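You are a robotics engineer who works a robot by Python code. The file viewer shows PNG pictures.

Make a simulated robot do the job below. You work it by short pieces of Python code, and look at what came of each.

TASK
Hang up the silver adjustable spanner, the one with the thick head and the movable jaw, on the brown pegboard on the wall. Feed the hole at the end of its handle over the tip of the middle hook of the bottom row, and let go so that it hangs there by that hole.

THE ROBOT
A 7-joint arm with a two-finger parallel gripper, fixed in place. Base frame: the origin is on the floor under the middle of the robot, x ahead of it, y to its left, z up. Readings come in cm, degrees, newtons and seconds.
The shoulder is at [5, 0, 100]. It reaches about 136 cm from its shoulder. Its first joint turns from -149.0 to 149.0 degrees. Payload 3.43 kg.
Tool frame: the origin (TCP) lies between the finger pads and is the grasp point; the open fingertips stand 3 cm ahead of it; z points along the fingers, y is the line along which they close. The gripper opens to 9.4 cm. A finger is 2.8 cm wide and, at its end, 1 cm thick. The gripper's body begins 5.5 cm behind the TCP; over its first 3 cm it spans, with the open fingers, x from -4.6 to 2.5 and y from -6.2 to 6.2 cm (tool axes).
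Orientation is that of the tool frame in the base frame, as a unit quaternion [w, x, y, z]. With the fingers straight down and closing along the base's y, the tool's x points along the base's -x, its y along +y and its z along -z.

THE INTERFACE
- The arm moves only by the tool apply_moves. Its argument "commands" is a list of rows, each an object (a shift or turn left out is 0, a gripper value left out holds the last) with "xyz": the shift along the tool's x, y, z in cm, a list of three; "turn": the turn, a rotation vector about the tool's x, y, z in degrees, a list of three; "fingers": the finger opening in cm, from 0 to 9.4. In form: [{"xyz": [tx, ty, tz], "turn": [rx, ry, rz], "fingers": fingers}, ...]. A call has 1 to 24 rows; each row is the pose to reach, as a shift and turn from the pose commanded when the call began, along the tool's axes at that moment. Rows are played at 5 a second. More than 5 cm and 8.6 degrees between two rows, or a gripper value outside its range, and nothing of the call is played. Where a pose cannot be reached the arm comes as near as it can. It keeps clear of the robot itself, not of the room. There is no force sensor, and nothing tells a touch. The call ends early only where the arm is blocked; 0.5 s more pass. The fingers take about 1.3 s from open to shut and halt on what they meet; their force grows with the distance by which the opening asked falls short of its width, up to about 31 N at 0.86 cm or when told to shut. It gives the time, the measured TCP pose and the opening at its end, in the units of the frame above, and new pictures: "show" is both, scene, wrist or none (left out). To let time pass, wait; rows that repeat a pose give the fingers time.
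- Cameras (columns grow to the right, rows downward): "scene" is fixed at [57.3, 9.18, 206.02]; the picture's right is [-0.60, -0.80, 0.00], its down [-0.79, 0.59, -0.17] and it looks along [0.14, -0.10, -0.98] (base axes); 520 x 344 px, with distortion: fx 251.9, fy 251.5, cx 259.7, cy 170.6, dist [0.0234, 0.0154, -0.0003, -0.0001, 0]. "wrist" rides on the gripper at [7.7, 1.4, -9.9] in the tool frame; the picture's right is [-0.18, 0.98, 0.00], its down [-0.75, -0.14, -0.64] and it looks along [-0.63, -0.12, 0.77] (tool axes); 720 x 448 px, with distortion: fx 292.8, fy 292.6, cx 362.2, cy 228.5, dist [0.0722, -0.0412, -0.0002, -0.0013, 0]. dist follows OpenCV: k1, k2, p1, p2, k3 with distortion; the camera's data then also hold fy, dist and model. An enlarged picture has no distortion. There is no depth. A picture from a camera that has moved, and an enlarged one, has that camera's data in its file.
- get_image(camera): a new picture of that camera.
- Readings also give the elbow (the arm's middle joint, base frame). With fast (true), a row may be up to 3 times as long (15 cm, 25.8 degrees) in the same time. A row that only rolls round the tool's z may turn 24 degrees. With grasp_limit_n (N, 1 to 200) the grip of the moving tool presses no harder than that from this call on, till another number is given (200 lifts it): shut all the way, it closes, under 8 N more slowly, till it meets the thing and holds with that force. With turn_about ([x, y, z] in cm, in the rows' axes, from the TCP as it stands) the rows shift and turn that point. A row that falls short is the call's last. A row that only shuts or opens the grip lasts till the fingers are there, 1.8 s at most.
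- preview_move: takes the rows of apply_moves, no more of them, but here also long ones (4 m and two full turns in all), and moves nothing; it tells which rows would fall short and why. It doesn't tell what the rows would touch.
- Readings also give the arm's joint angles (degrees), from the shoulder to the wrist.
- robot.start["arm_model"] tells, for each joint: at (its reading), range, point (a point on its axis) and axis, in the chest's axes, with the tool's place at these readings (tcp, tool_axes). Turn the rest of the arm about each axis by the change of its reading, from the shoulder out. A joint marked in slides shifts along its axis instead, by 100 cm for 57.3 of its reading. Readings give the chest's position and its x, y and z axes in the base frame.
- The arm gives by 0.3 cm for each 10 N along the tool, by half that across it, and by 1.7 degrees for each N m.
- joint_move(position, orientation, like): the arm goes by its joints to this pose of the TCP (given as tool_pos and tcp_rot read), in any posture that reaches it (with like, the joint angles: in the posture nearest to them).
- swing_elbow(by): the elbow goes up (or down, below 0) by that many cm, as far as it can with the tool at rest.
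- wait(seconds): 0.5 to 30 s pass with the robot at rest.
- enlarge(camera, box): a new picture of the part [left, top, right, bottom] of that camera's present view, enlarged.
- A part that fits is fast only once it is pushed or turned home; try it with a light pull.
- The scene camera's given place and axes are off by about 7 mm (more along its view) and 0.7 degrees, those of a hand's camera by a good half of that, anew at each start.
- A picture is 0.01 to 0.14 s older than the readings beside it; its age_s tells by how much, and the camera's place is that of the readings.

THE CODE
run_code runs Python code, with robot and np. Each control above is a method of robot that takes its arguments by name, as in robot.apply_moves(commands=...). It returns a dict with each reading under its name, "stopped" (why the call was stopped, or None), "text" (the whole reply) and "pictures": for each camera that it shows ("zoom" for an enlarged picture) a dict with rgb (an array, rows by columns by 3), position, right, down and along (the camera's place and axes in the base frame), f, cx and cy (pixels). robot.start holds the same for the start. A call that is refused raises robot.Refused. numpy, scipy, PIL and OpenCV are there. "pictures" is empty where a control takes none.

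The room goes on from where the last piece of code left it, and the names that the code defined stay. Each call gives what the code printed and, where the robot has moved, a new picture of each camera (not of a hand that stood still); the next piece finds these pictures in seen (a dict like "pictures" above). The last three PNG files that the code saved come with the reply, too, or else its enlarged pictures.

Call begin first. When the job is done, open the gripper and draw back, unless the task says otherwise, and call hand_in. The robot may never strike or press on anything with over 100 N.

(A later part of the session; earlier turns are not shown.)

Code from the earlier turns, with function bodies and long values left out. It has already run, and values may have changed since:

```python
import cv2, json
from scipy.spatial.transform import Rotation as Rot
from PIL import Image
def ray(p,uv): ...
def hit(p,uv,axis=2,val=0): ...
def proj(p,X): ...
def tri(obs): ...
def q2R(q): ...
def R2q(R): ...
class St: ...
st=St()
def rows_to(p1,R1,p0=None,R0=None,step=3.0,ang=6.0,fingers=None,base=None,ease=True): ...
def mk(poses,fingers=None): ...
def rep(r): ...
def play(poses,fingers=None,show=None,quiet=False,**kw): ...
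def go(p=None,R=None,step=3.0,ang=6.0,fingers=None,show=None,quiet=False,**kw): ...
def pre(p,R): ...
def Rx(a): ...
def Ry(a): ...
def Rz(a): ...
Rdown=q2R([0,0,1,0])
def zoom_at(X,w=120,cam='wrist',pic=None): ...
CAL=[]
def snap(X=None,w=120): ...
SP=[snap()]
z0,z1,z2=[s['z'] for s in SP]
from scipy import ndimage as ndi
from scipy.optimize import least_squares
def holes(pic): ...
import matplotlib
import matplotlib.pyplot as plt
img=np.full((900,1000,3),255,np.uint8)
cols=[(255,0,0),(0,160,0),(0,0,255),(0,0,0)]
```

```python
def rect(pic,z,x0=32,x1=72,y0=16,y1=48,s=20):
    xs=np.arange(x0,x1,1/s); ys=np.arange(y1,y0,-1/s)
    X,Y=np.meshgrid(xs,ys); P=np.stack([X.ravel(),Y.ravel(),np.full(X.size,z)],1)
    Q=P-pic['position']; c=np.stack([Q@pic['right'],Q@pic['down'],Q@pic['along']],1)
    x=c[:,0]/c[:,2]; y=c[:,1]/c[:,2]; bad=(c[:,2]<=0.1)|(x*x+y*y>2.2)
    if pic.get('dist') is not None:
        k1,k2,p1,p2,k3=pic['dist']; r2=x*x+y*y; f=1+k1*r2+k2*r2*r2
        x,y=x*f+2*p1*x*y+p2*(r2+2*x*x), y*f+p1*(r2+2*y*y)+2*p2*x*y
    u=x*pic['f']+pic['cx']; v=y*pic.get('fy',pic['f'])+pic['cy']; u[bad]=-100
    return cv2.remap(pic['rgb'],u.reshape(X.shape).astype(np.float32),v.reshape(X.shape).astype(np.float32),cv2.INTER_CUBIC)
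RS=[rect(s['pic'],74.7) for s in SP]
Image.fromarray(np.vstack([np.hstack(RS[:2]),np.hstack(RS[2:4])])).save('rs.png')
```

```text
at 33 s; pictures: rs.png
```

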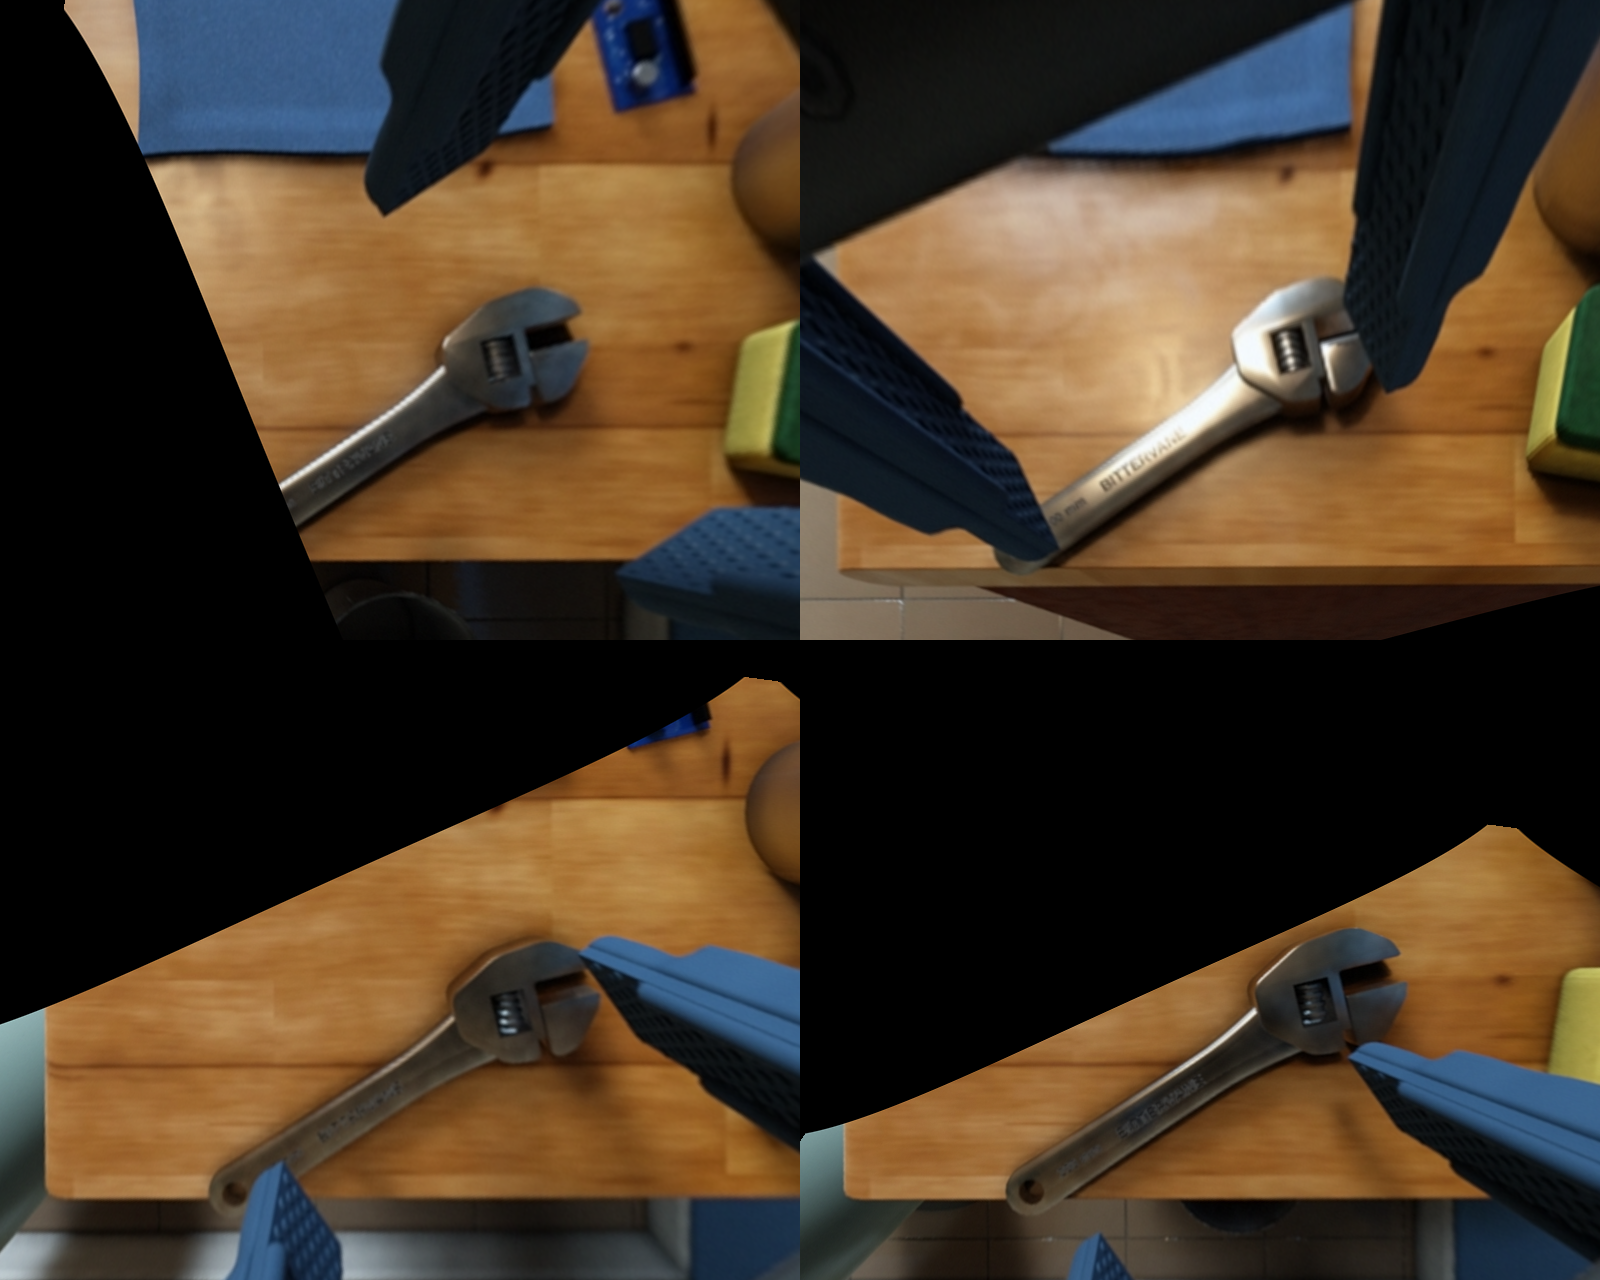

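```python
def woodmask(im):
    r,g,b=[im[...,i].astype(float) for i in range(3)]
    m=(r>95)&(r>1.22*g)&(g>1.25*b)
    return m
def hp(im):
    g=np.log(im.astype(np.float32).mean(2)+5); return cv2.GaussianBlur(g,(0,0),1.8)-cv2.GaussianBlur(g,(0,0),9)
def r2w(u,v,z=74.7): return np.array([32+u/20,48-v/20,z])
spm=np.zeros((640,800),np.uint8); cv2.line(spm,(225,555),(480,380),1,80); cv2.circle(spm,(520,355),95,1,-1); spm[545:]=1; spm[:,715:]=1
def tracks_for(SP):
    RS=[rect(s['pic'],74.7) for s in SP]; HP=[hp(i) for i in RS]
    M=[ndi.binary_erosion(ndi.binary_closing(woodmask(i),iterations=6)&(spm==0),iterations=8) for i in RS]
    T=[];h=30
    for v in range(120,530,30):
        for u in range(90,720,30):
            ok=[i for i in range(len(SP)) if M[i][v-h:v+h+1,u-h:u+h+1].all()]
            if len(ok)<2: continue
            a=ok[0]; t=HP[a][v-h:v+h+1,u-h:u+h+1]; o=[(a,proj(SP[a]['pic'],r2w(u,v))[0])]
            for b in ok[1:]:
                m=22; c=cv2.matchTemplate(HP[b][v-h-m:v+h+m+1,u-h-m:u+h+m+1],t,cv2.TM_CCOEFF_NORMED)
                j,i=np.unravel_index(c.argmax(),c.shape)
                if c.max()<0.7 or min(i,j)<1 or max(i,j)>2*m-1: continue
                di=0.5*(c[j,i-1]-c[j,i+1])/(c[j,i-1]-2*c[j,i]+c[j,i+1]); dj=0.5*(c[j-1,i]-c[j+1,i])/(c[j-1,i]-2*c[j,i]+c[j+1,i])
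                o.append((b,proj(SP[b]['pic'],r2w(u+i+di-m,v+j+dj-m))[0]))
            if len(o)>1: T.append((r2w(u,v),o))
    return T
TT=tracks_for(SP); print(len(TT),[sum(any(b==k for b,_ in o) for _,o in TT) for k in range(len(SP))])
def camR(p):
    M=np.stack([p['right'],p['down'],p['along']],1); U,_,Vt=np.linalg.svd(M); return U@Vt
def adj(p,m,n=None):
    R=camR(p); pos=p['position']+R@m[:3]; R=R@Rot.from_rotvec(np.radians(m[3:6])).as_matrix()
    if n is not None:
        pos=pos+n[:3]; R=Rot.from_rotvec(np.radians(n[3:])).as_matrix()@R
    q=dict(p); q.update(position=pos,right=R[:,0],down=R[:,1],along=R[:,2]); return q
def gridobs(c,m=np.zeros(6),xb=112.6,y0=-13.8,z0=126.6,pitch=2.56):
    q=adj(c['pic'],m); P=np.array([hit(q,uv,0,xb) for uv in c['h']])
    ij=np.stack([(P[:,1]-y0)/pitch,(P[:,2]-z0)/pitch],1); k=np.round(ij); ok=(np.abs(ij-k).max(1)<0.27)&(np.abs(k[:,0])<12)
    c['g']=(k[ok],c['h'][ok])
for c in CAL: gridobs(c)
z3=SP[3]['z']
PT={'B':[(0,(312,57)),(1,(513,220)),(2,(221,269)),(3,(302,251))],'E':[(0,(338,206)),(1,(380,260)),(2,(355,250)),(3,(488,219))],
    'wa':[(0,(350,338)),(1,(241,295)),(2,(511,247))],'wb':[(0,(397,345)),(1,(246,340)),(2,(524,190))]}
def runBA(CAL,SP,TT,PT):
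    nv=len(CAL)+len(SP); names=list(PT)
    x0=np.concatenate([np.zeros(6),[112.6,-13.8,126.6,0,0,0,2.55,74.7],np.zeros(6*nv),np.concatenate([tri([(SP[i]['z'],uv) for i,uv in PT[n]])[0] for n in names])])
    def f(x):
        m=x[:6]; b=x[6:14]; N=x[14:14+6*nv].reshape(nv,6); Pp=x[14+6*nv:].reshape(-1,3)
        res=[m[:3]/0.25,m[3:]/0.25,(N[:,:3]/0.07).ravel(),(N[:,3:]/0.12).ravel(),b[3:6]/0.3]
        Rb=Rot.from_rotvec(np.radians(b[3:6])).as_matrix()
        for c,n in zip(CAL,N):
            k,uv=c['g']; X=b[:3]+np.stack([0*k[:,0],k[:,0]*b[6],k[:,1]*b[6]],1)@Rb.T
            e=(proj(adj(c['pic'],m,n),X)-uv).ravel()/0.6; res.append(e/(1+e*e/4)**0.25)
        qs=[adj(s['pic'],m,n) for s,n in zip(SP,N[len(CAL):])]
        for _,o in TT:
            P=np.array([hit(qs[i],uv,2,b[7])[:2] for i,uv in o]); e=(P-P.mean(0)).ravel()/0.06; res.append(e/(1+e*e/2)**0.35)
        for nme,X in zip(names,Pp):
            for i,uv in PT[nme]: res.append((proj(adj(SP[i]['z'],m,N[len(CAL)+i]),X)[0]-uv)/1.5)
        return np.concatenate(res)
    s=least_squares(f,x0,max_nfev=30); x=s.x; sd=np.sqrt(np.diag(np.linalg.inv(s.jac.T@s.jac)))
    print('cost',2*s.cost,len(s.fun)); print('mount',x[:6],sd[:6]); print('board/table',x[6:14],sd[6:14]); print(x[14:14+6*nv].reshape(nv,6)); print(dict(zip(names,x[14+6*nv:].reshape(-1,3))))
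    return x[:6],x[6:14],x[14:14+6*nv].reshape(nv,6)
MNT,BRD,NN=runBA(CAL,SP,TT,PT)
```

```text
36 [31, 11, 27, 4]
cost 843.3859281612981 1799
mount [-0.246  0.229  0.56  -0.06  -0.197  0.142] [0.074 0.169 0.166 0.108 0.138 0.112]
board/table [112.687 -14.217 126.855   0.035  -0.135   0.098   2.557  75.374] [0.104 0.065 0.149 0.109 0.116 0.134 0.011 0.343]
[[-0.069  0.044  0.005  0.042  0.061  0.031]
 [ 0.078 -0.042  0.025  0.014 -0.094  0.011]
 [-0.072 -0.049 -0.002 -0.022 -0.018  0.085]
 [ 0.063  0.047 -0.029 -0.084  0.089 -0.122]
 [-0.015  0.016  0.044  0.032 -0.016  0.022]
 [ 0.026  0.02   0.017  0.034 -0.002 -0.021]
 [-0.002 -0.052  0.016 -0.071 -0.044 -0.001]
 [-0.009  0.016 -0.077  0.018  0.057 -0.021]]
{'B': array([47.985, 23.553, 76.428]), 'E': array([51.777, 26.036, 76.429]), 'wa': array([56.183, 28.354, 76.812]), 'wb': array([55.662, 30.19 , 76.877])}
at 33 s; pictures: none, as the robot has not moved
```

```python
go([51,24.5,86],Rz(33)@Rdown)
SP.append(snap([50,25,76],w=300))
FZ=[]
for o in (9.4,5.0,1.9):
    r=play([(st.p,st.R)]*3,fingers=o); r=robot.wait(seconds=0.5)
    z=robot.enlarge(camera='wrist',box=[235,100,515,274])['pictures']['zoom']
    FZ.append((r['opening'],z,np.array(r['tool_pos']),q2R(r['tcp_rot'])))
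print([f[0] for f in FZ])
```

```text
t 36.0 pos [51.14, 24.75, 86.06] rot [0.002, -0.286, 0.958, 0.001] open 9.38 J [-28.1, 96.6, 1.1, 0.3, 0.0, -96.3, -5.1] stopped None
t 36.5 pos [51.14, 24.75, 86.05] rot [0.003, -0.285, 0.959, 0.001] open 9.38 J [-28.1, 96.6, 1.1, 0.3, 0.0, -96.3, -5.0] stopped None
  err [0.14 0.25 0.05] [ 0.207 -0.297  0.102]
t 37.1 pos [51.14, 24.75, 86.05] rot [0.003, -0.285, 0.959, 0.001] open 9.38 J [-28.1, 96.6, 1.1, 0.3, 0.0, -96.3, -4.9] stopped None
t 39.2 pos [51.14, 24.75, 86.05] rot [0.003, -0.285, 0.959, 0.001] open 4.98 J [-28.1, 96.6, 1.1, 0.3, 0.0, -96.3, -4.9] stopped None
t 41.1 pos [51.14, 24.75, 86.05] rot [0.003, -0.285, 0.959, 0.001] open 1.9 J [-28.1, 96.6, 1.1, 0.3, 0.0, -96.3, -4.9] stopped None
[9.38, 4.98, 1.9]
at 42 s; pictures: scene, wrist, 068_zoom.png, 071_zoom.png, 074_zoom.png
```

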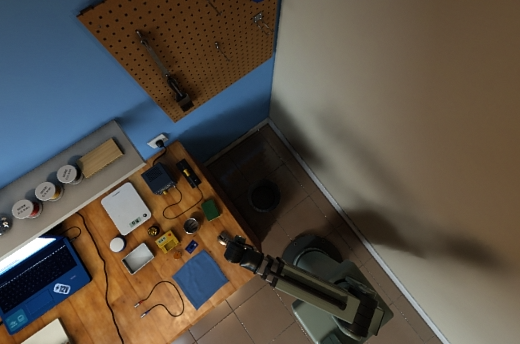

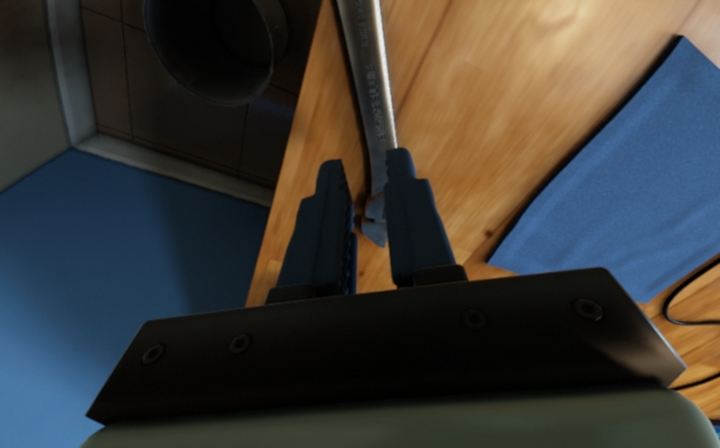

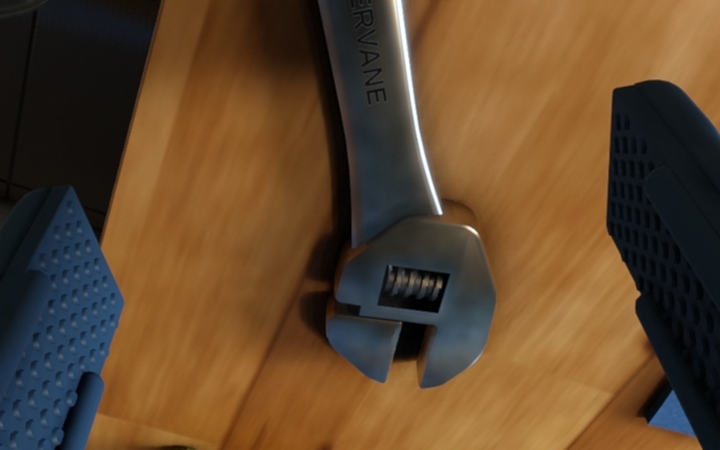

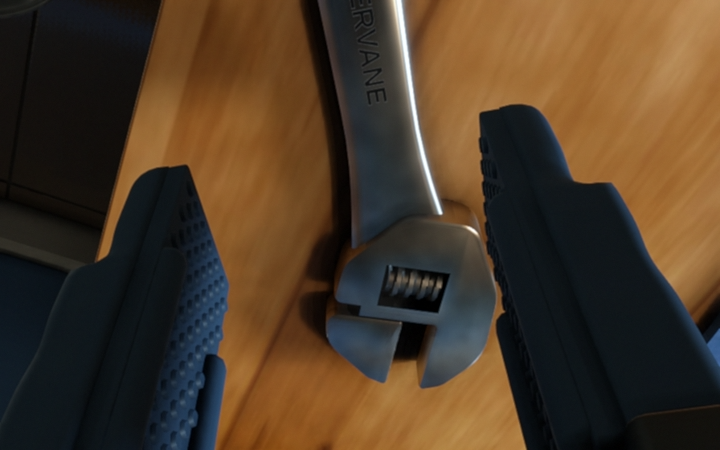

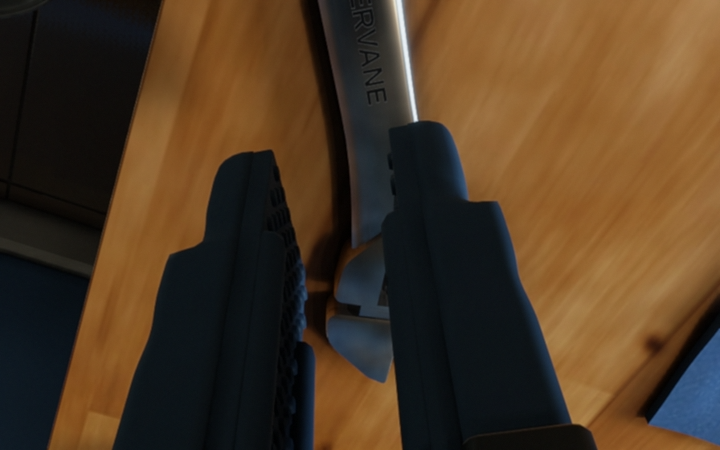

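```python
allv=CAL+SP
Ct=np.mean([c['R'].T@(c['pic']['position']-c['p']) for c in allv],0)
CR=Rot.from_matrix([c['R'].T@camR(c['pic']) for c in allv]).mean().as_matrix()
print(Ct,np.std([c['R'].T@(c['pic']['position']-c['p']) for c in allv],0)); print(CR.T)
def intool(p,m=np.zeros(6)):
    q=dict(p); q.update(position=Ct.copy(),right=CR[:,0],down=CR[:,1],along=CR[:,2]); return adj(q,m)
FO={'near':[(0,-1,(71,185)),(1,-1,(187,165)),(2,-1,(272,150)),(0,1,(613,89)),(1,1,(480,113)),(2,1,(390,128))],
    'far':[(0,-1,(124,303)),(1,-1,(228,285)),(0,1,(608,230))]}
for m in (np.zeros(6),MNT):
    def f(x):
        r=[]
        for k,(xx,zz) in zip(('near','far'),((x[0],x[1]),(x[2],x[3]))):
            for i,s,uv in FO[k]: r.append(proj(intool(FZ[i][1],m),[xx,x[4]+s*(FZ[i][0]/2+x[5]),zz])[0]-uv)
        return np.concatenate(r)
    s=least_squares(f,[1,3,-1,3,0,0]); print(s.x,s.fun.round(1),intool(FZ[0][1],m)['position'])
```

```text
[ 7.736  1.506 -9.995] [0.068 0.1   0.109]
[[-0.186  0.983 -0.   ]
 [-0.753 -0.142 -0.642]
 [-0.631 -0.119  0.767]]
[ 1.867  2.329 -0.854  2.279  0.459  0.096] [-0.1 -0.3  0.5 -0.7 -0.1 -0.5  0.5  0.6  0.3 -0.1  0.2  0.7 -0.6  0.
  0.2  1.9 -1.1 -1.6] [ 7.736  1.506 -9.995]
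[ 1.376  2.614 -1.338  2.552  0.073  0.098] [ 0.2  0.6  0.4 -0.2 -0.4 -0.2  0.2 -0.3 -0.  -0.5 -0.   0.6 -0.1  0.5
  0.4  2.1 -0.6 -2.4] [ 7.255  1.166 -9.712]
at 42 s; pictures: none, as the robot has not moved
```

```python
SP[4]['z']=FZ[0][1]
PT['E'].append((4,(377,104)));PT['wa'].append((4,(387,264)));PT['wb'].append((4,(450,273)))
TT=tracks_for(SP); print(len(TT))
MNT,BRD,NN=runBA(CAL,SP,TT,PT)
def rect2(pic,z,c,ang,L=(-3,22),W=4,s=50):
    a=np.radians(ang); e1=np.array([np.cos(a),np.sin(a),0]); e2=np.array([-np.sin(a),np.cos(a),0])
    U,Vv=np.meshgrid(np.arange(L[0],L[1],1/s),np.arange(W,-W,-1/s))
    P=np.array([c[0],c[1],z])+U.reshape(-1,1)*e1+Vv.reshape(-1,1)*e2
    uv=proj(pic,P).astype(np.float32)
    return cv2.remap(pic['rgb'],uv[:,0].reshape(U.shape),uv[:,1].reshape(U.shape),cv2.INTER_CUBIC)
q3=adj(SP[3]['z'],MNT,NN[4+3])
hc=hit(q3,(121,280),2,76.3); print('hole',hc)
ims=[rect2(adj(SP[i][k],MNT,NN[4+i]),76.3,hc,34) for i,k in ((3,'z'),(2,'z'),(1,'z'),(4,'pic'))]
for im in ims:
    cv2.line(im,(0,200),(1250,200),(0,255,0),1)
    for u in range(0,1250,50): cv2.line(im,(u,195),(u,205),(0,255,0),1)
Image.fromarray(np.vstack(ims)).save('rs.png')
```

```text
41
cost 861.6124384097909 1869
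mount [-0.238  0.262  0.578 -0.038 -0.186  0.148] [0.07  0.164 0.164 0.101 0.134 0.111]
board/table [112.69  -14.208 126.882   0.039  -0.118   0.11    2.557  75.44 ] [0.104 0.064 0.144 0.108 0.111 0.13  0.011 0.325]
[[-0.068  0.041  0.006  0.041  0.058  0.027]
 [ 0.073 -0.04   0.025  0.005 -0.092  0.008]
 [-0.072 -0.049 -0.001 -0.023 -0.02   0.083]
 [ 0.067  0.048 -0.03  -0.077  0.088 -0.125]
 [-0.01   0.002  0.047 -0.003 -0.021  0.03 ]
 [ 0.039  0.014  0.024  0.03  -0.024 -0.024]
 [-0.003 -0.066  0.012 -0.087 -0.04   0.006]
 [-0.01   0.015 -0.073  0.016  0.054 -0.029]
 [-0.016  0.035 -0.01   0.063  0.045 -0.001]]
{'B': array([48.009, 23.547, 76.486]), 'E': array([51.79 , 26.029, 76.498]), 'wa': array([56.174, 28.342, 76.843]), 'wb': array([55.656, 30.18 , 76.946])}
hole [44.061 20.912 76.3  ]
at 42 s; pictures: rs.png
```

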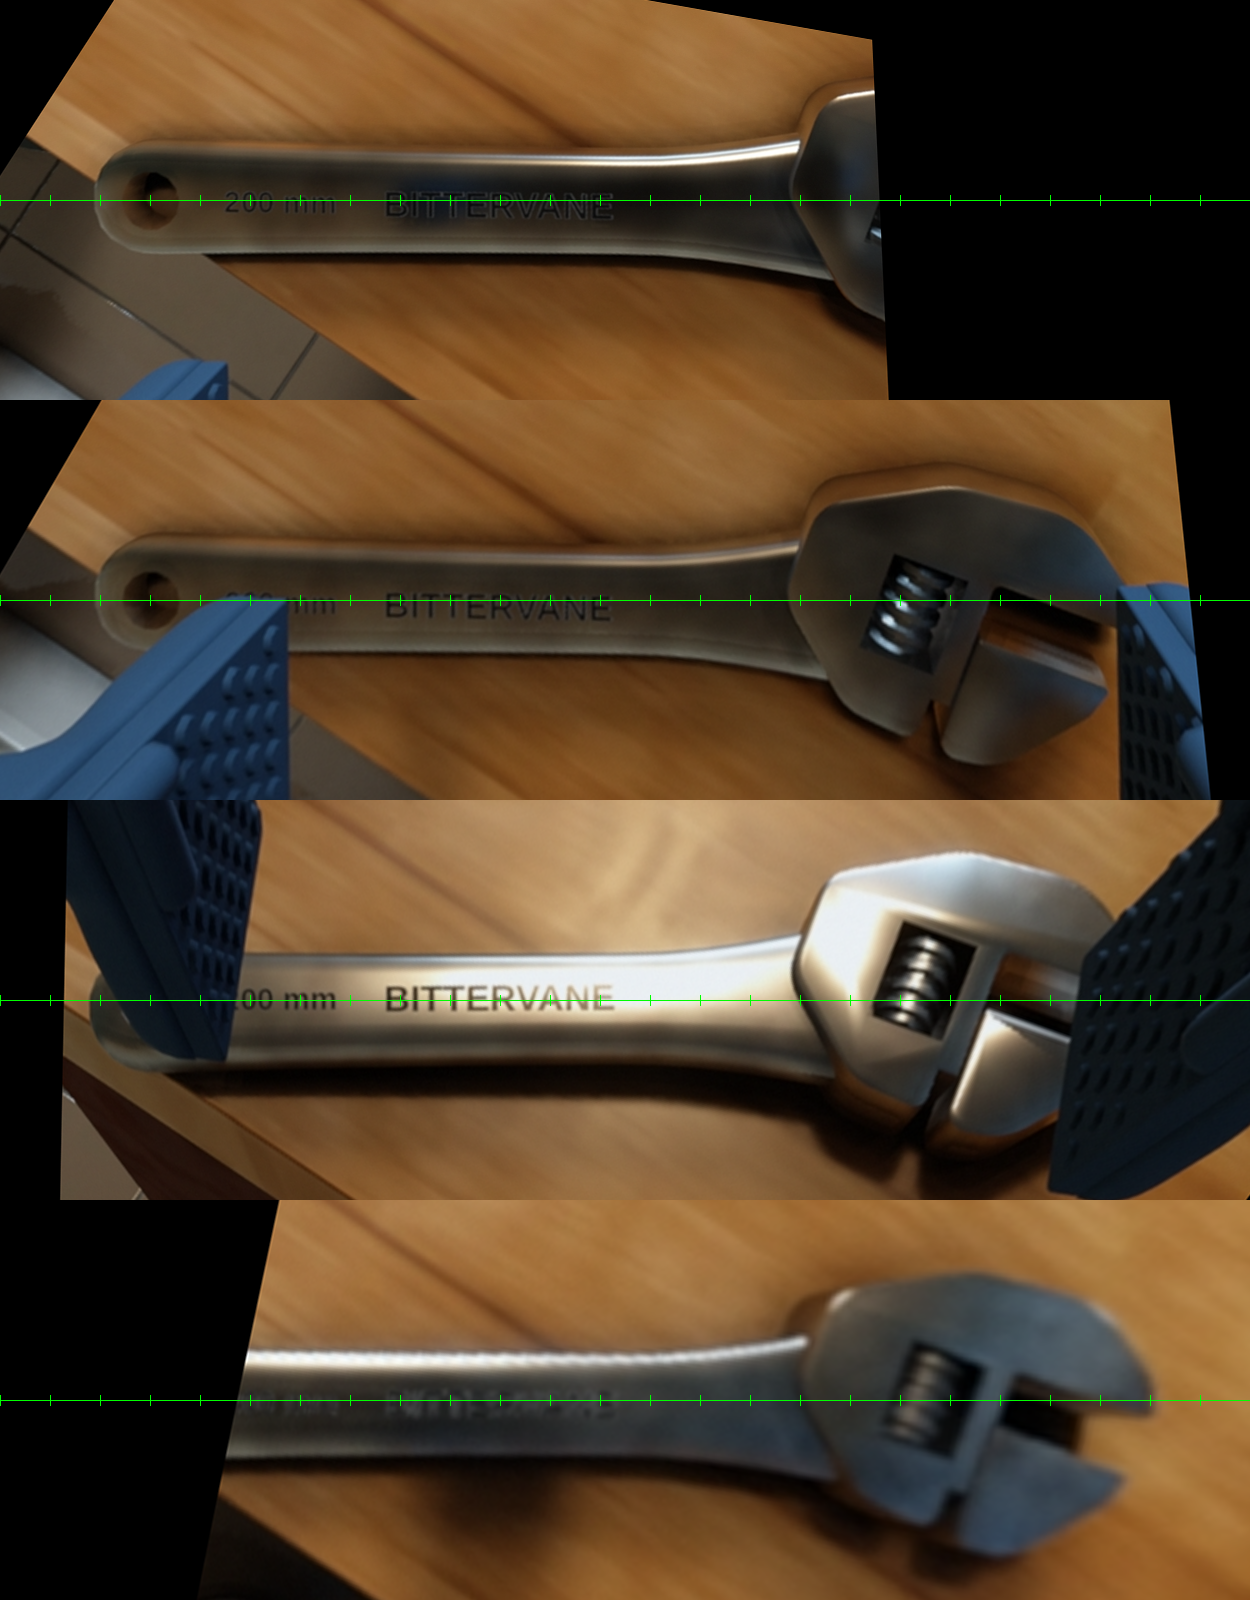

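```python
a=np.radians(33.6); e1=np.array([np.cos(a),np.sin(a),0])
G=np.array([44.06,20.91,76.0])+5.8*e1
Rg=Rz(33.6)@Ry(2.5)@Rdown
print(Rg[:,2])
def tcp_for(zt):
    p=G-2.2*Rg[:,2]; p[2]=zt; return p
pre(tcp_for(78.25),Rg)
go(tcp_for(80.5),Rg,step=2,fingers=5.0)
d=snap()
def wz(box): return robot.enlarge(camera='wrist',box=box)['pictures']['zoom']
d['z']=wz([190,0,510,200])
```

```text
[-0.036 -0.024 -0.999]
every row is in reach
t 42.7 pos [49.01, 24.36, 80.4] rot [-0.019, -0.289, 0.957, -0.007] open 4.97 J [-29.1, 90.5, 0.5, 0.1, -0.3, -92.7, -4.5] stopped None
t 43.4 pos [49.02, 24.35, 80.43] rot [-0.019, -0.289, 0.957, -0.007] open 4.97 J [-29.1, 90.5, 0.5, 0.1, -0.3, -92.8, -4.5] stopped None
  err [ 0.049  0.177 -0.07 ] [-0.014 -0.229  0.01 ]
at 43 s; pictures: scene, wrist, 080_zoom.png
```

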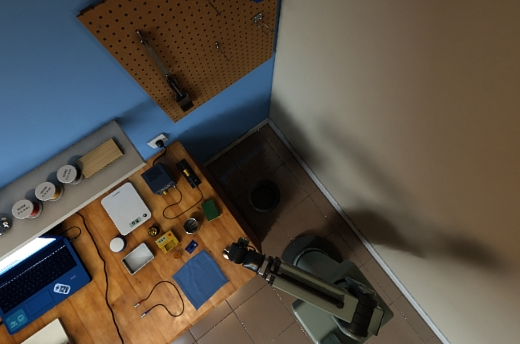

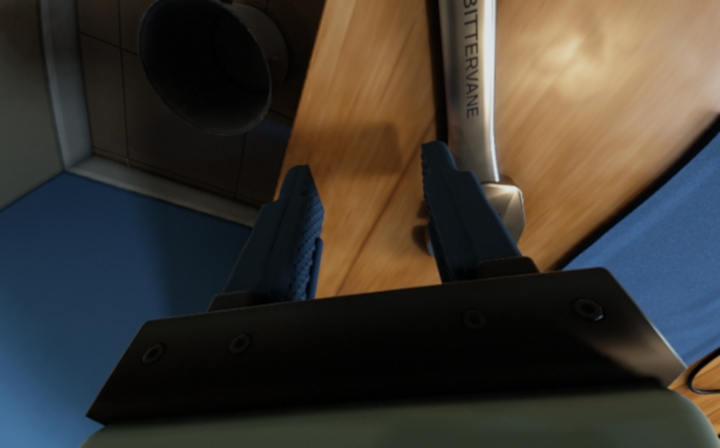

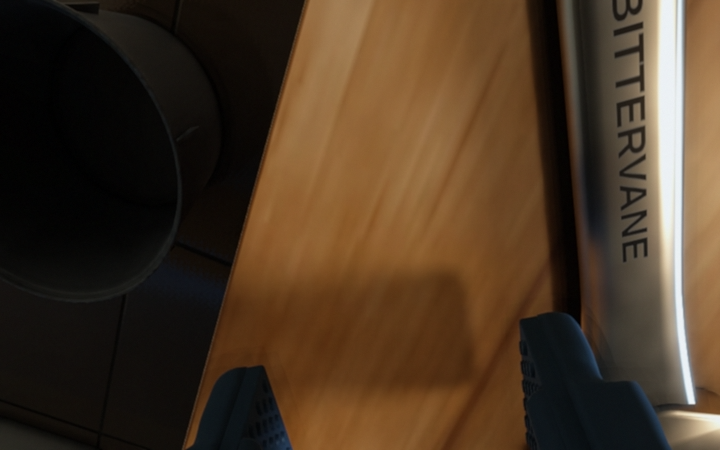

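```python
zs=robot.enlarge(camera='scene',box=[195,210,285,270])['pictures']['zoom']
q=adj(d['z'],MNT)
print('B',hit(q,(627,-3),2,76.49),'E',hit(q,(635,260),2,76.49))
im=rect(adj(d['pic'],MNT),75.44); im0=rect(adj(SP[4]['pic'],MNT),75.44)
Image.fromarray(np.hstack([im0,im])).save('rs.png')
Image.fromarray(zs['rgb']).resize((1040,694)).save('zs.png')
print(st.last['text'])
```

```text
B [41.276 25.066 76.49 ] E [44.767 27.718 76.49 ]
clock: 42.7
tool_pos: [49.01, 24.36, 80.4]
tcp_rot: [-0.019, -0.289, 0.957, -0.007]
opening: 4.97
joint angles: [-29.1, 90.5, 0.5, 0.1, -0.3, -92.7, -4.5]
elbow: [40.94, 20.07, 100.52]
joints allow a turn about the tool's z of: [170.0, -160.0]
chest position: [0.05, 0.02, 99.98]
chest axes: [[1.0, 0.0, 0.0], [0.0, 1.0, 0.0], [0.0, 0.0, 1.0]]
at 43 s; pictures: rs.png, zs.png
```

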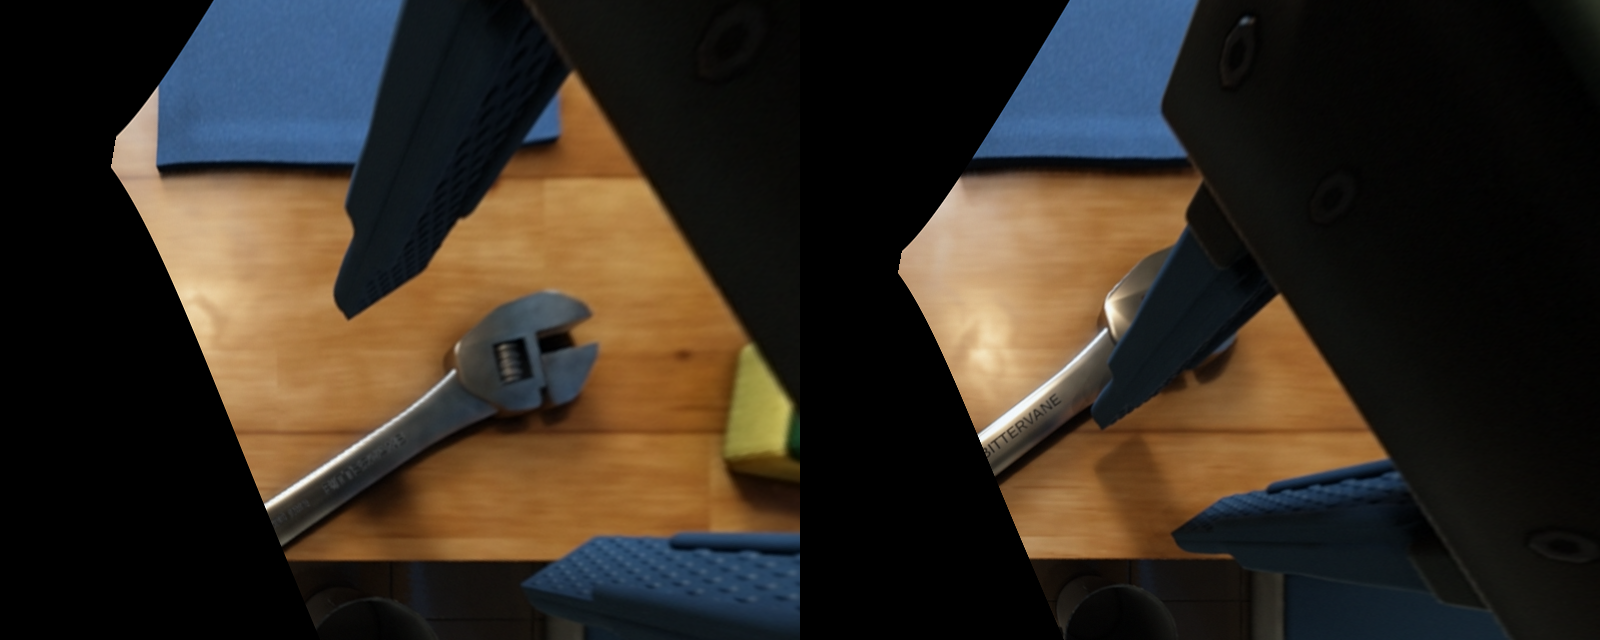

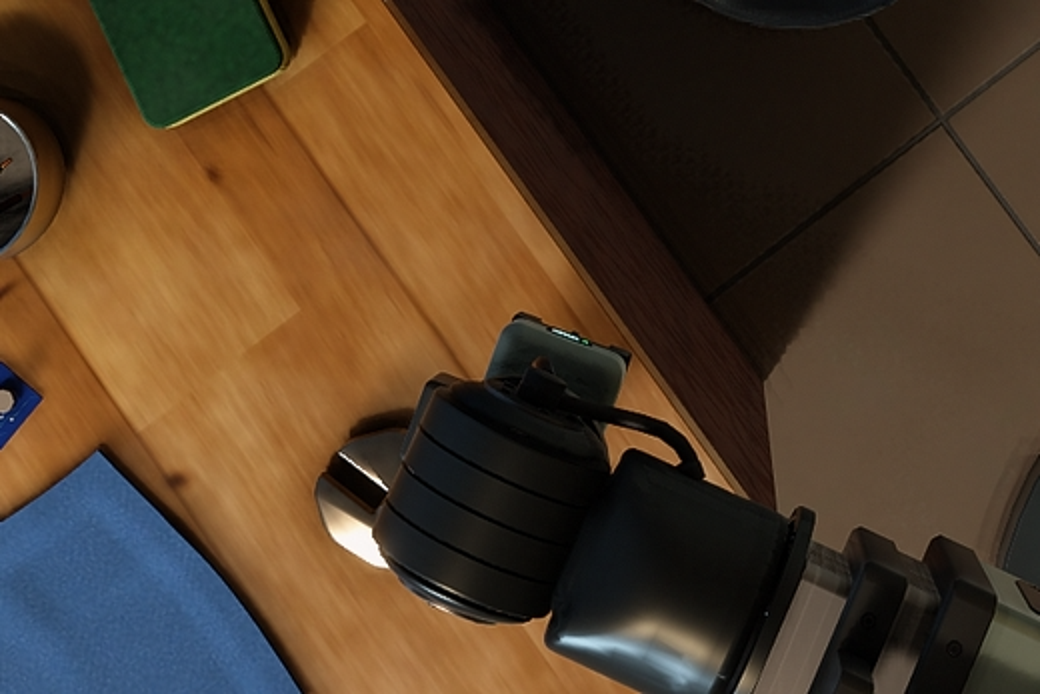

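```python
go(st.p+[0,0,5],step=1.5,fingers=5.0)
d1=snap()
pn=np.array([45.5,27.5,84.5]); Rn=Rz(37)@Ry(10)@Rdown
pre(pn,Rn)
go(pn,Rn,step=1.5,ang=3)
d2=snap(); d2['z']=wz([200,0,520,200])
```

```text
t 44.5 pos [49.06, 24.43, 85.46] rot [-0.019, -0.289, 0.957, -0.007] open 4.97 J [-29.0, 96.1, 0.6, 0.2, -0.3, -98.3, -4.6] stopped None
t 45.0 pos [49.05, 24.43, 85.43] rot [-0.019, -0.289, 0.957, -0.007] open 4.97 J [-29.0, 96.1, 0.6, 0.2, -0.3, -98.3, -4.6] stopped None
  err [ 0.079  0.257 -0.07 ] [-0.014 -0.229  0.01 ]
every row is in reach
t 46.2 pos [45.34, 27.73, 84.63] rot [-0.082, -0.317, 0.944, -0.03] open 4.97 J [-34.7, 94.7, 0.9, 0.6, -0.7, -104.7, -2.5] stopped None
t 46.7 pos [45.38, 27.7, 84.64] rot [-0.083, -0.316, 0.945, -0.03] open 4.97 J [-34.6, 94.7, 0.9, 0.6, -0.7, -104.7, -2.5] stopped None
  err [-0.12  0.2   0.14] [-0.266 -0.05   0.   ]
at 47 s; pictures: scene, wrist, 090_zoom.png
```

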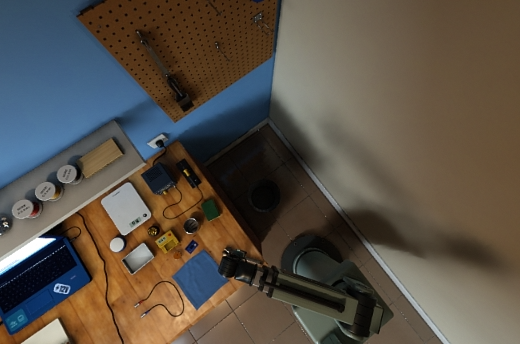

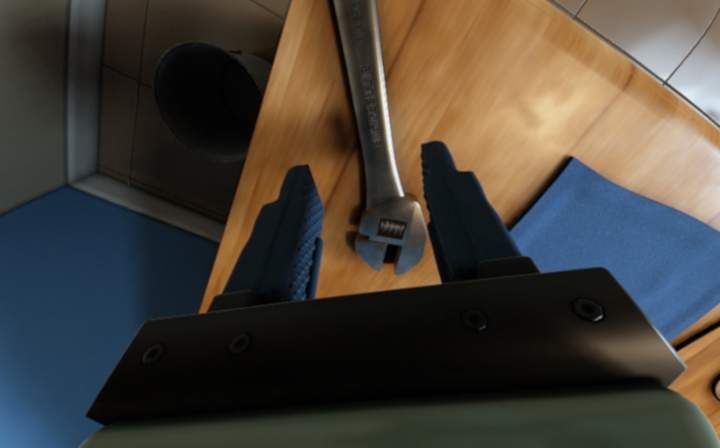

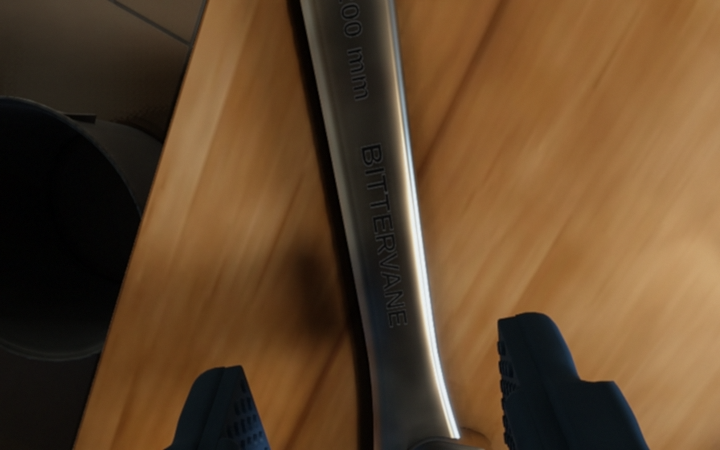

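```python
q=adj(d2['z'],MNT)
B=hit(q,(371,144),2,76.49);E=hit(q,(398,327),2,76.49); print(B,E,np.linalg.norm(E-B))
ang=np.degrees(np.arctan2(*(E-B)[[1,0]])); print(ang)
def axis_pic(pics,hc,ang,z=76.3,L=(-3,22)):
    ims=[rect2(p,z,hc,ang,L=L,W=3.5) for p in pics]
    for im in ims:
        cv2.line(im,(0,175),(1250,175),(0,255,0),1)
        for u in range(0,1250,50): cv2.line(im,(u,170),(u,180),(0,255,0),1)
    Image.fromarray(np.vstack(ims)).save('rs.png')
e1=(E-B)/np.linalg.norm(E-B); hc=B-4.73*e1; print(hc)
G=hc+9.3*e1; G[2]=76
Rg=Rz(ang)@Ry(5)@Rdown
pre(tcp_for(78.35),Rg)
go(tcp_for(80.3),Rg,step=1.2,ang=3,fingers=5.0)
d3=snap(); d3['z']=wz([200,0,520,200])
axis_pic([q,adj(d3['z'],MNT)],hc,ang)
```

```text
[41.098 25.029 76.49 ] [44.794 27.743 76.49 ] 4.585373761998369
36.29296068405329
[37.286 22.229 76.49 ]
every row is in reach
t 48.0 pos [45.09, 28.0, 80.39] rot [-0.041, -0.31, 0.95, -0.013] open 4.97 J [-35.0, 90.3, 0.3, 0.1, 0.0, -95.3, -1.1] stopped None
t 48.5 pos [45.12, 28.03, 80.39] rot [-0.043, -0.311, 0.949, -0.014] open 4.97 J [-35.1, 90.2, 0.3, 0.2, -0.1, -95.5, -1.2] stopped None
  err [0.184 0.183 0.09 ] [-0.102  0.155 -0.004]
at 48 s; pictures: scene, wrist, rs.png
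```

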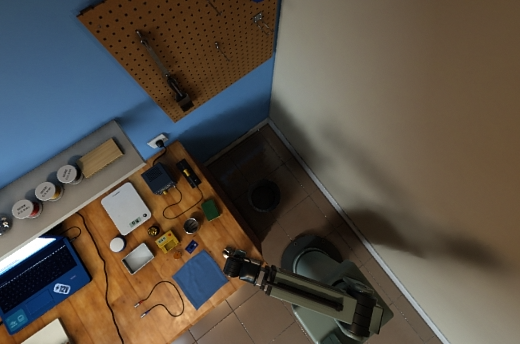

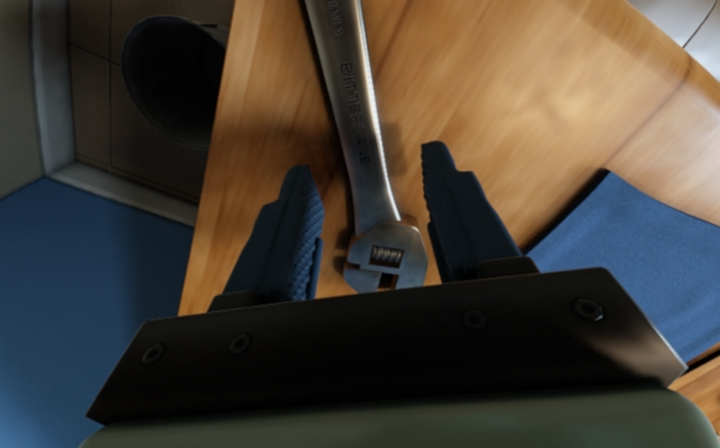

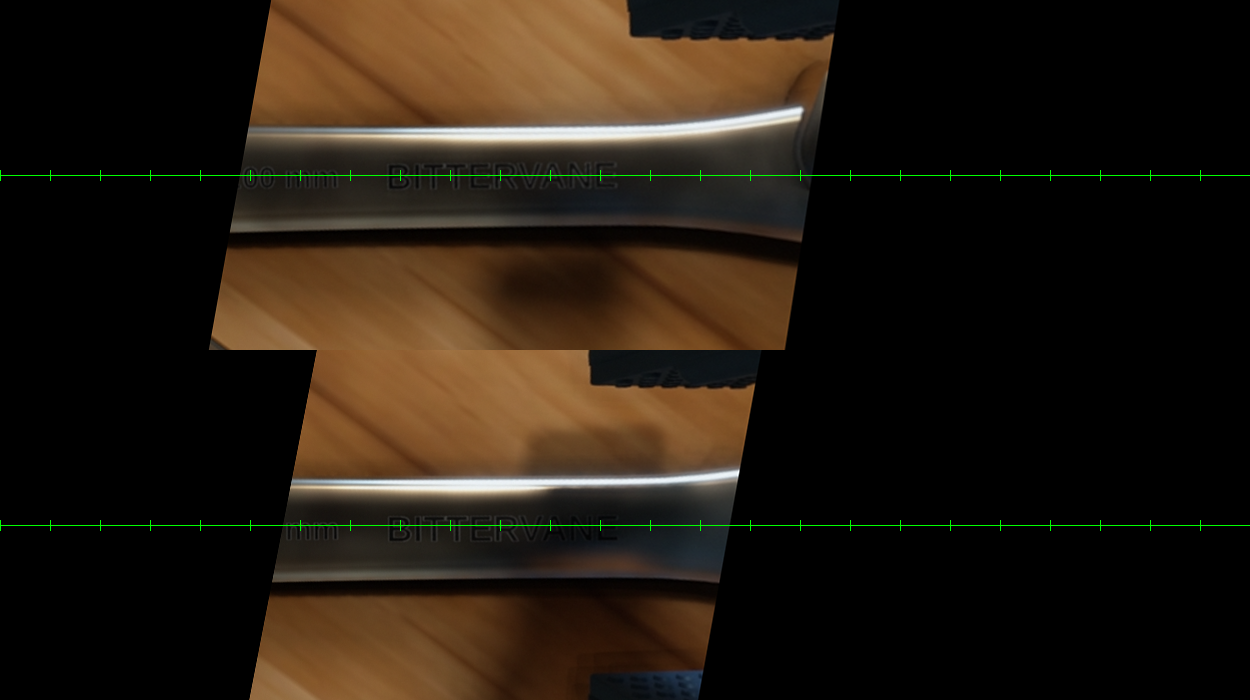

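```python
st.p=st.p+np.array([0.04,0.19,0.03])
go(tcp_for(78.35),Rg,step=0.5,fingers=4.0)
d4=snap(); d4['z']=wz([200,0,520,200])
def tool_pt(z,uv,zt):
    return hit(intool(z,MNT),uv,2,zt)
```

```text
t 49.3 pos [45.17, 28.05, 79.24] rot [-0.043, -0.311, 0.949, -0.014] open 3.99 J [-35.1, 89.1, 0.3, 0.1, -0.2, -94.4, -1.2] stopped None
t 49.8 pos [45.17, 28.05, 79.25] rot [-0.043, -0.311, 0.949, -0.014] open 3.99 J [-35.1, 89.1, 0.3, 0.1, -0.2, -94.4, -1.2] stopped None
  err [0.234 0.203 0.9  ] [-0.102  0.155 -0.004]
at 50 s; pictures: scene, wrist, 101_zoom.png
```

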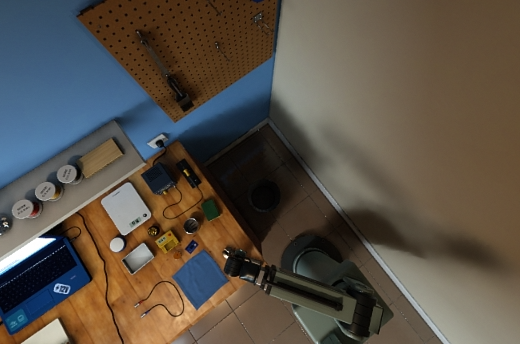

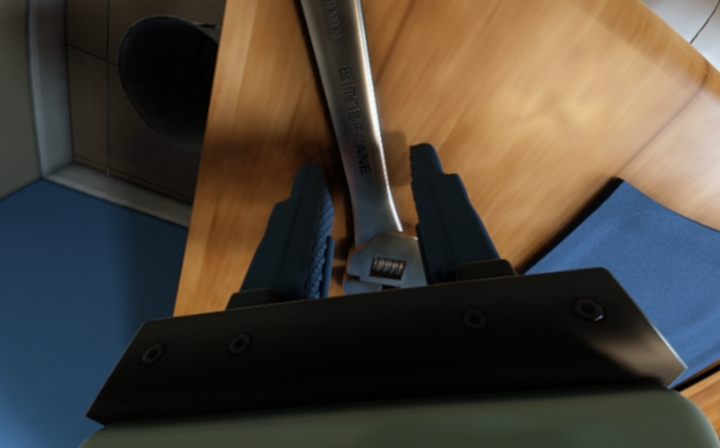

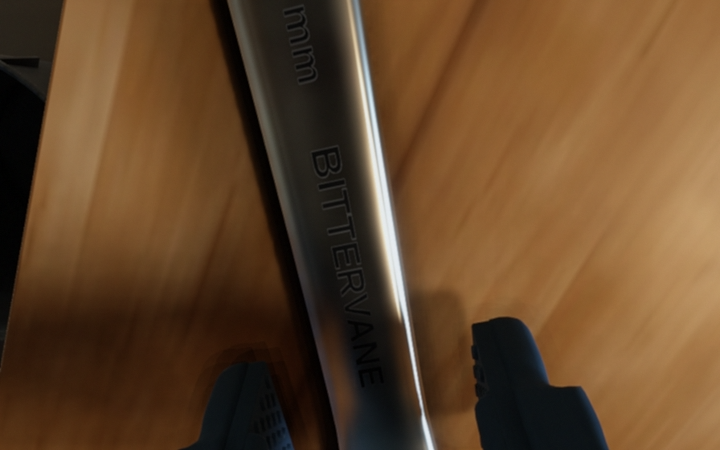

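```python
print(st.last['text'])
q=adj(d4['z'],MNT)
print('B',tri([(adj(d2['z'],MNT),(371,144)),(adj(d['z'],MNT),(627,-3)),(q,(324,146))]))
print('E',tri([(adj(d2['z'],MNT),(398,327)),(adj(d['z'],MNT),(635,260)),(q,(371,386))]))
Bt=tool_pt(d4['z'],(324,146),2.0);Et=tool_pt(d4['z'],(371,386),2.0)
print(hit(q,(324,146),2,76.49),hit(q,(371,386),2,76.49))
zz=wz([280,105,480,230])
```

```text
clock: 49.3
tool_pos: [45.17, 28.05, 79.24]
tcp_rot: [-0.043, -0.311, 0.949, -0.014]
opening: 3.99
joint angles: [-35.1, 89.1, 0.3, 0.1, -0.2, -94.4, -1.2]
elbow: [38.2, 23.24, 99.31]
out of reach, approached as far as the arm can: row 3 (row 3: joint 3, 4 at its end (1 is at the shoulder); short by 0.6 cm and 0.0 degrees)
joints allow a turn about the tool's z of: [170.0, -170.0]
chest position: [0.05, 0.02, 99.98]
chest axes: [[1.0, 0.0, 0.0], [0.0, 1.0, 0.0], [0.0, 0.0, 1.0]]
B (array([41.122, 25.028, 76.219]), [0.015, 0.166, 0.153])
E (array([44.776, 27.723, 76.317]), [0.069, 0.066, 0.127])
[40.971 24.932 76.49 ] [44.621 27.584 76.49 ]
at 50 s; pictures: 103_zoom.png
```

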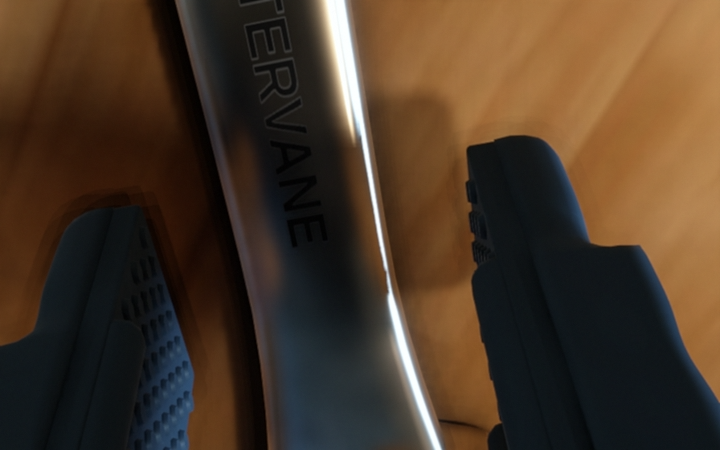

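```python
def sync():
    r=robot.wait(seconds=0.5); st.p=np.array(r['tool_pos'],float); st.R=q2R(r['tcp_rot'])
_play=play
def play(poses,fingers=None,show=None,quiet=False,**kw):
    r=_play(poses,fingers,show,quiet,**kw)
    if 'out of reach' in r['text']:
        print('!!!',r['text']); sync(); raise RuntimeError('reach')
    return r
sync()
Rg=Rz(ang)@Ry(8)@Rdown
go(tcp_for(79.3),Rg,step=0.5,ang=1.5)
go(tcp_for(78.4),Rg,step=0.3,ang=1.5)
d5=snap(); d5['z']=wz([260,60,500,210])
```

```text
t 51.0 pos [45.11, 27.9, 79.39] rot [-0.066, -0.311, 0.948, -0.022] open 3.99 J [-35.0, 89.1, 0.5, 0.4, -0.2, -97.0, -1.3] stopped None
t 52.0 pos [44.91, 27.89, 78.44] rot [-0.066, -0.311, 0.948, -0.022] open 3.99 J [-35.1, 88.1, 0.5, 0.4, -0.2, -96.1, -1.2] stopped None
t 52.5 pos [44.92, 27.89, 78.44] rot [-0.066, -0.311, 0.948, -0.022] open 3.99 J [-35.1, 88.1, 0.5, 0.4, -0.2, -96.1, -1.2] stopped None
  err [-0.109 -0.025  0.04 ] [-0.017 -0.041  0.035]
at 52 s; pictures: scene, wrist, 109_zoom.png
```

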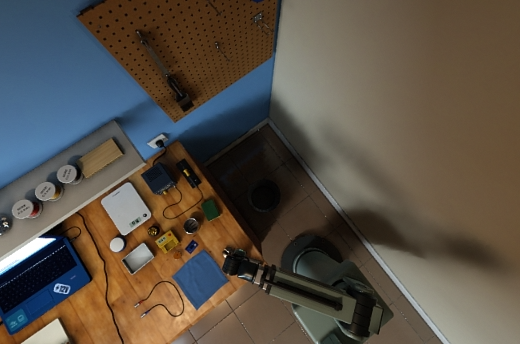

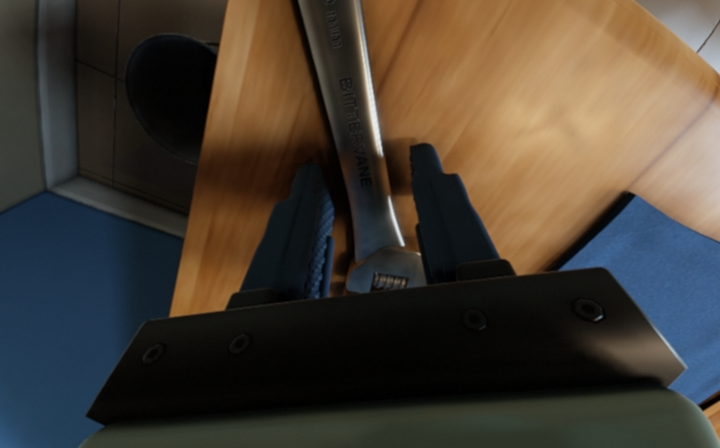

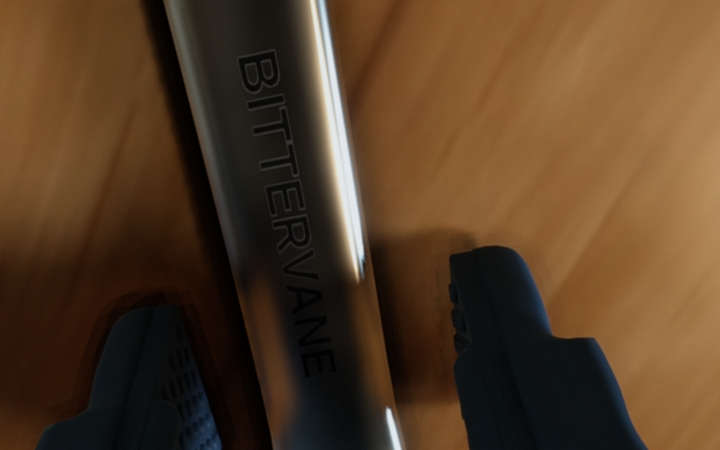

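```python
go(tcp_for(78.3),Rg,step=0.3)
play([(st.p,st.R)]*3,fingers=2.6)
play([(st.p,st.R)]*3,fingers=0.0)
d6=snap(); d6['z']=wz([260,60,500,210])
go(st.p+[0,0,1.2],step=0.3)
d7=snap(); d7['z']=wz([260,60,500,210])
```

```text
t 52.8 pos [44.99, 28.03, 78.46] rot [-0.066, -0.311, 0.948, -0.022] open 3.99 J [-35.1, 88.0, 0.5, 0.4, -0.2, -96.0, -1.2] stopped None
t 54.2 pos [45.0, 28.03, 78.46] rot [-0.066, -0.311, 0.948, -0.022] open 2.56 J [-35.1, 88.0, 0.5, 0.4, -0.2, -96.0, -1.2] stopped None
t 55.4 pos [44.99, 28.03, 78.46] rot [-0.066, -0.311, 0.948, -0.021] open 2.13 J [-35.1, 88.0, 0.5, 0.4, -0.2, -96.0, -1.2] stopped None
t 55.9 pos [44.99, 28.03, 78.46] rot [-0.066, -0.311, 0.948, -0.021] open 2.13 J [-35.1, 88.0, 0.5, 0.4, -0.2, -96.0, -1.2] stopped None
  err [-0.039  0.115  0.16 ] [ 0.092 -0.005  0.027]
t 57.4 pos [45.1, 28.01, 79.58] rot [-0.066, -0.311, 0.948, -0.022] open 2.13 J [-35.0, 89.4, 0.6, 0.4, -0.2, -97.4, -1.2] stopped None
t 57.9 pos [45.03, 28.05, 79.69] rot [-0.066, -0.311, 0.948, -0.022] open 2.13 J [-35.1, 89.4, 0.5, 0.4, -0.2, -97.4, -1.2] stopped None
  err [0.001 0.135 0.19 ] [-0.017 -0.041  0.035]
at 58 s; pictures: scene, wrist, 116_zoom.png, 120_zoom.png
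```

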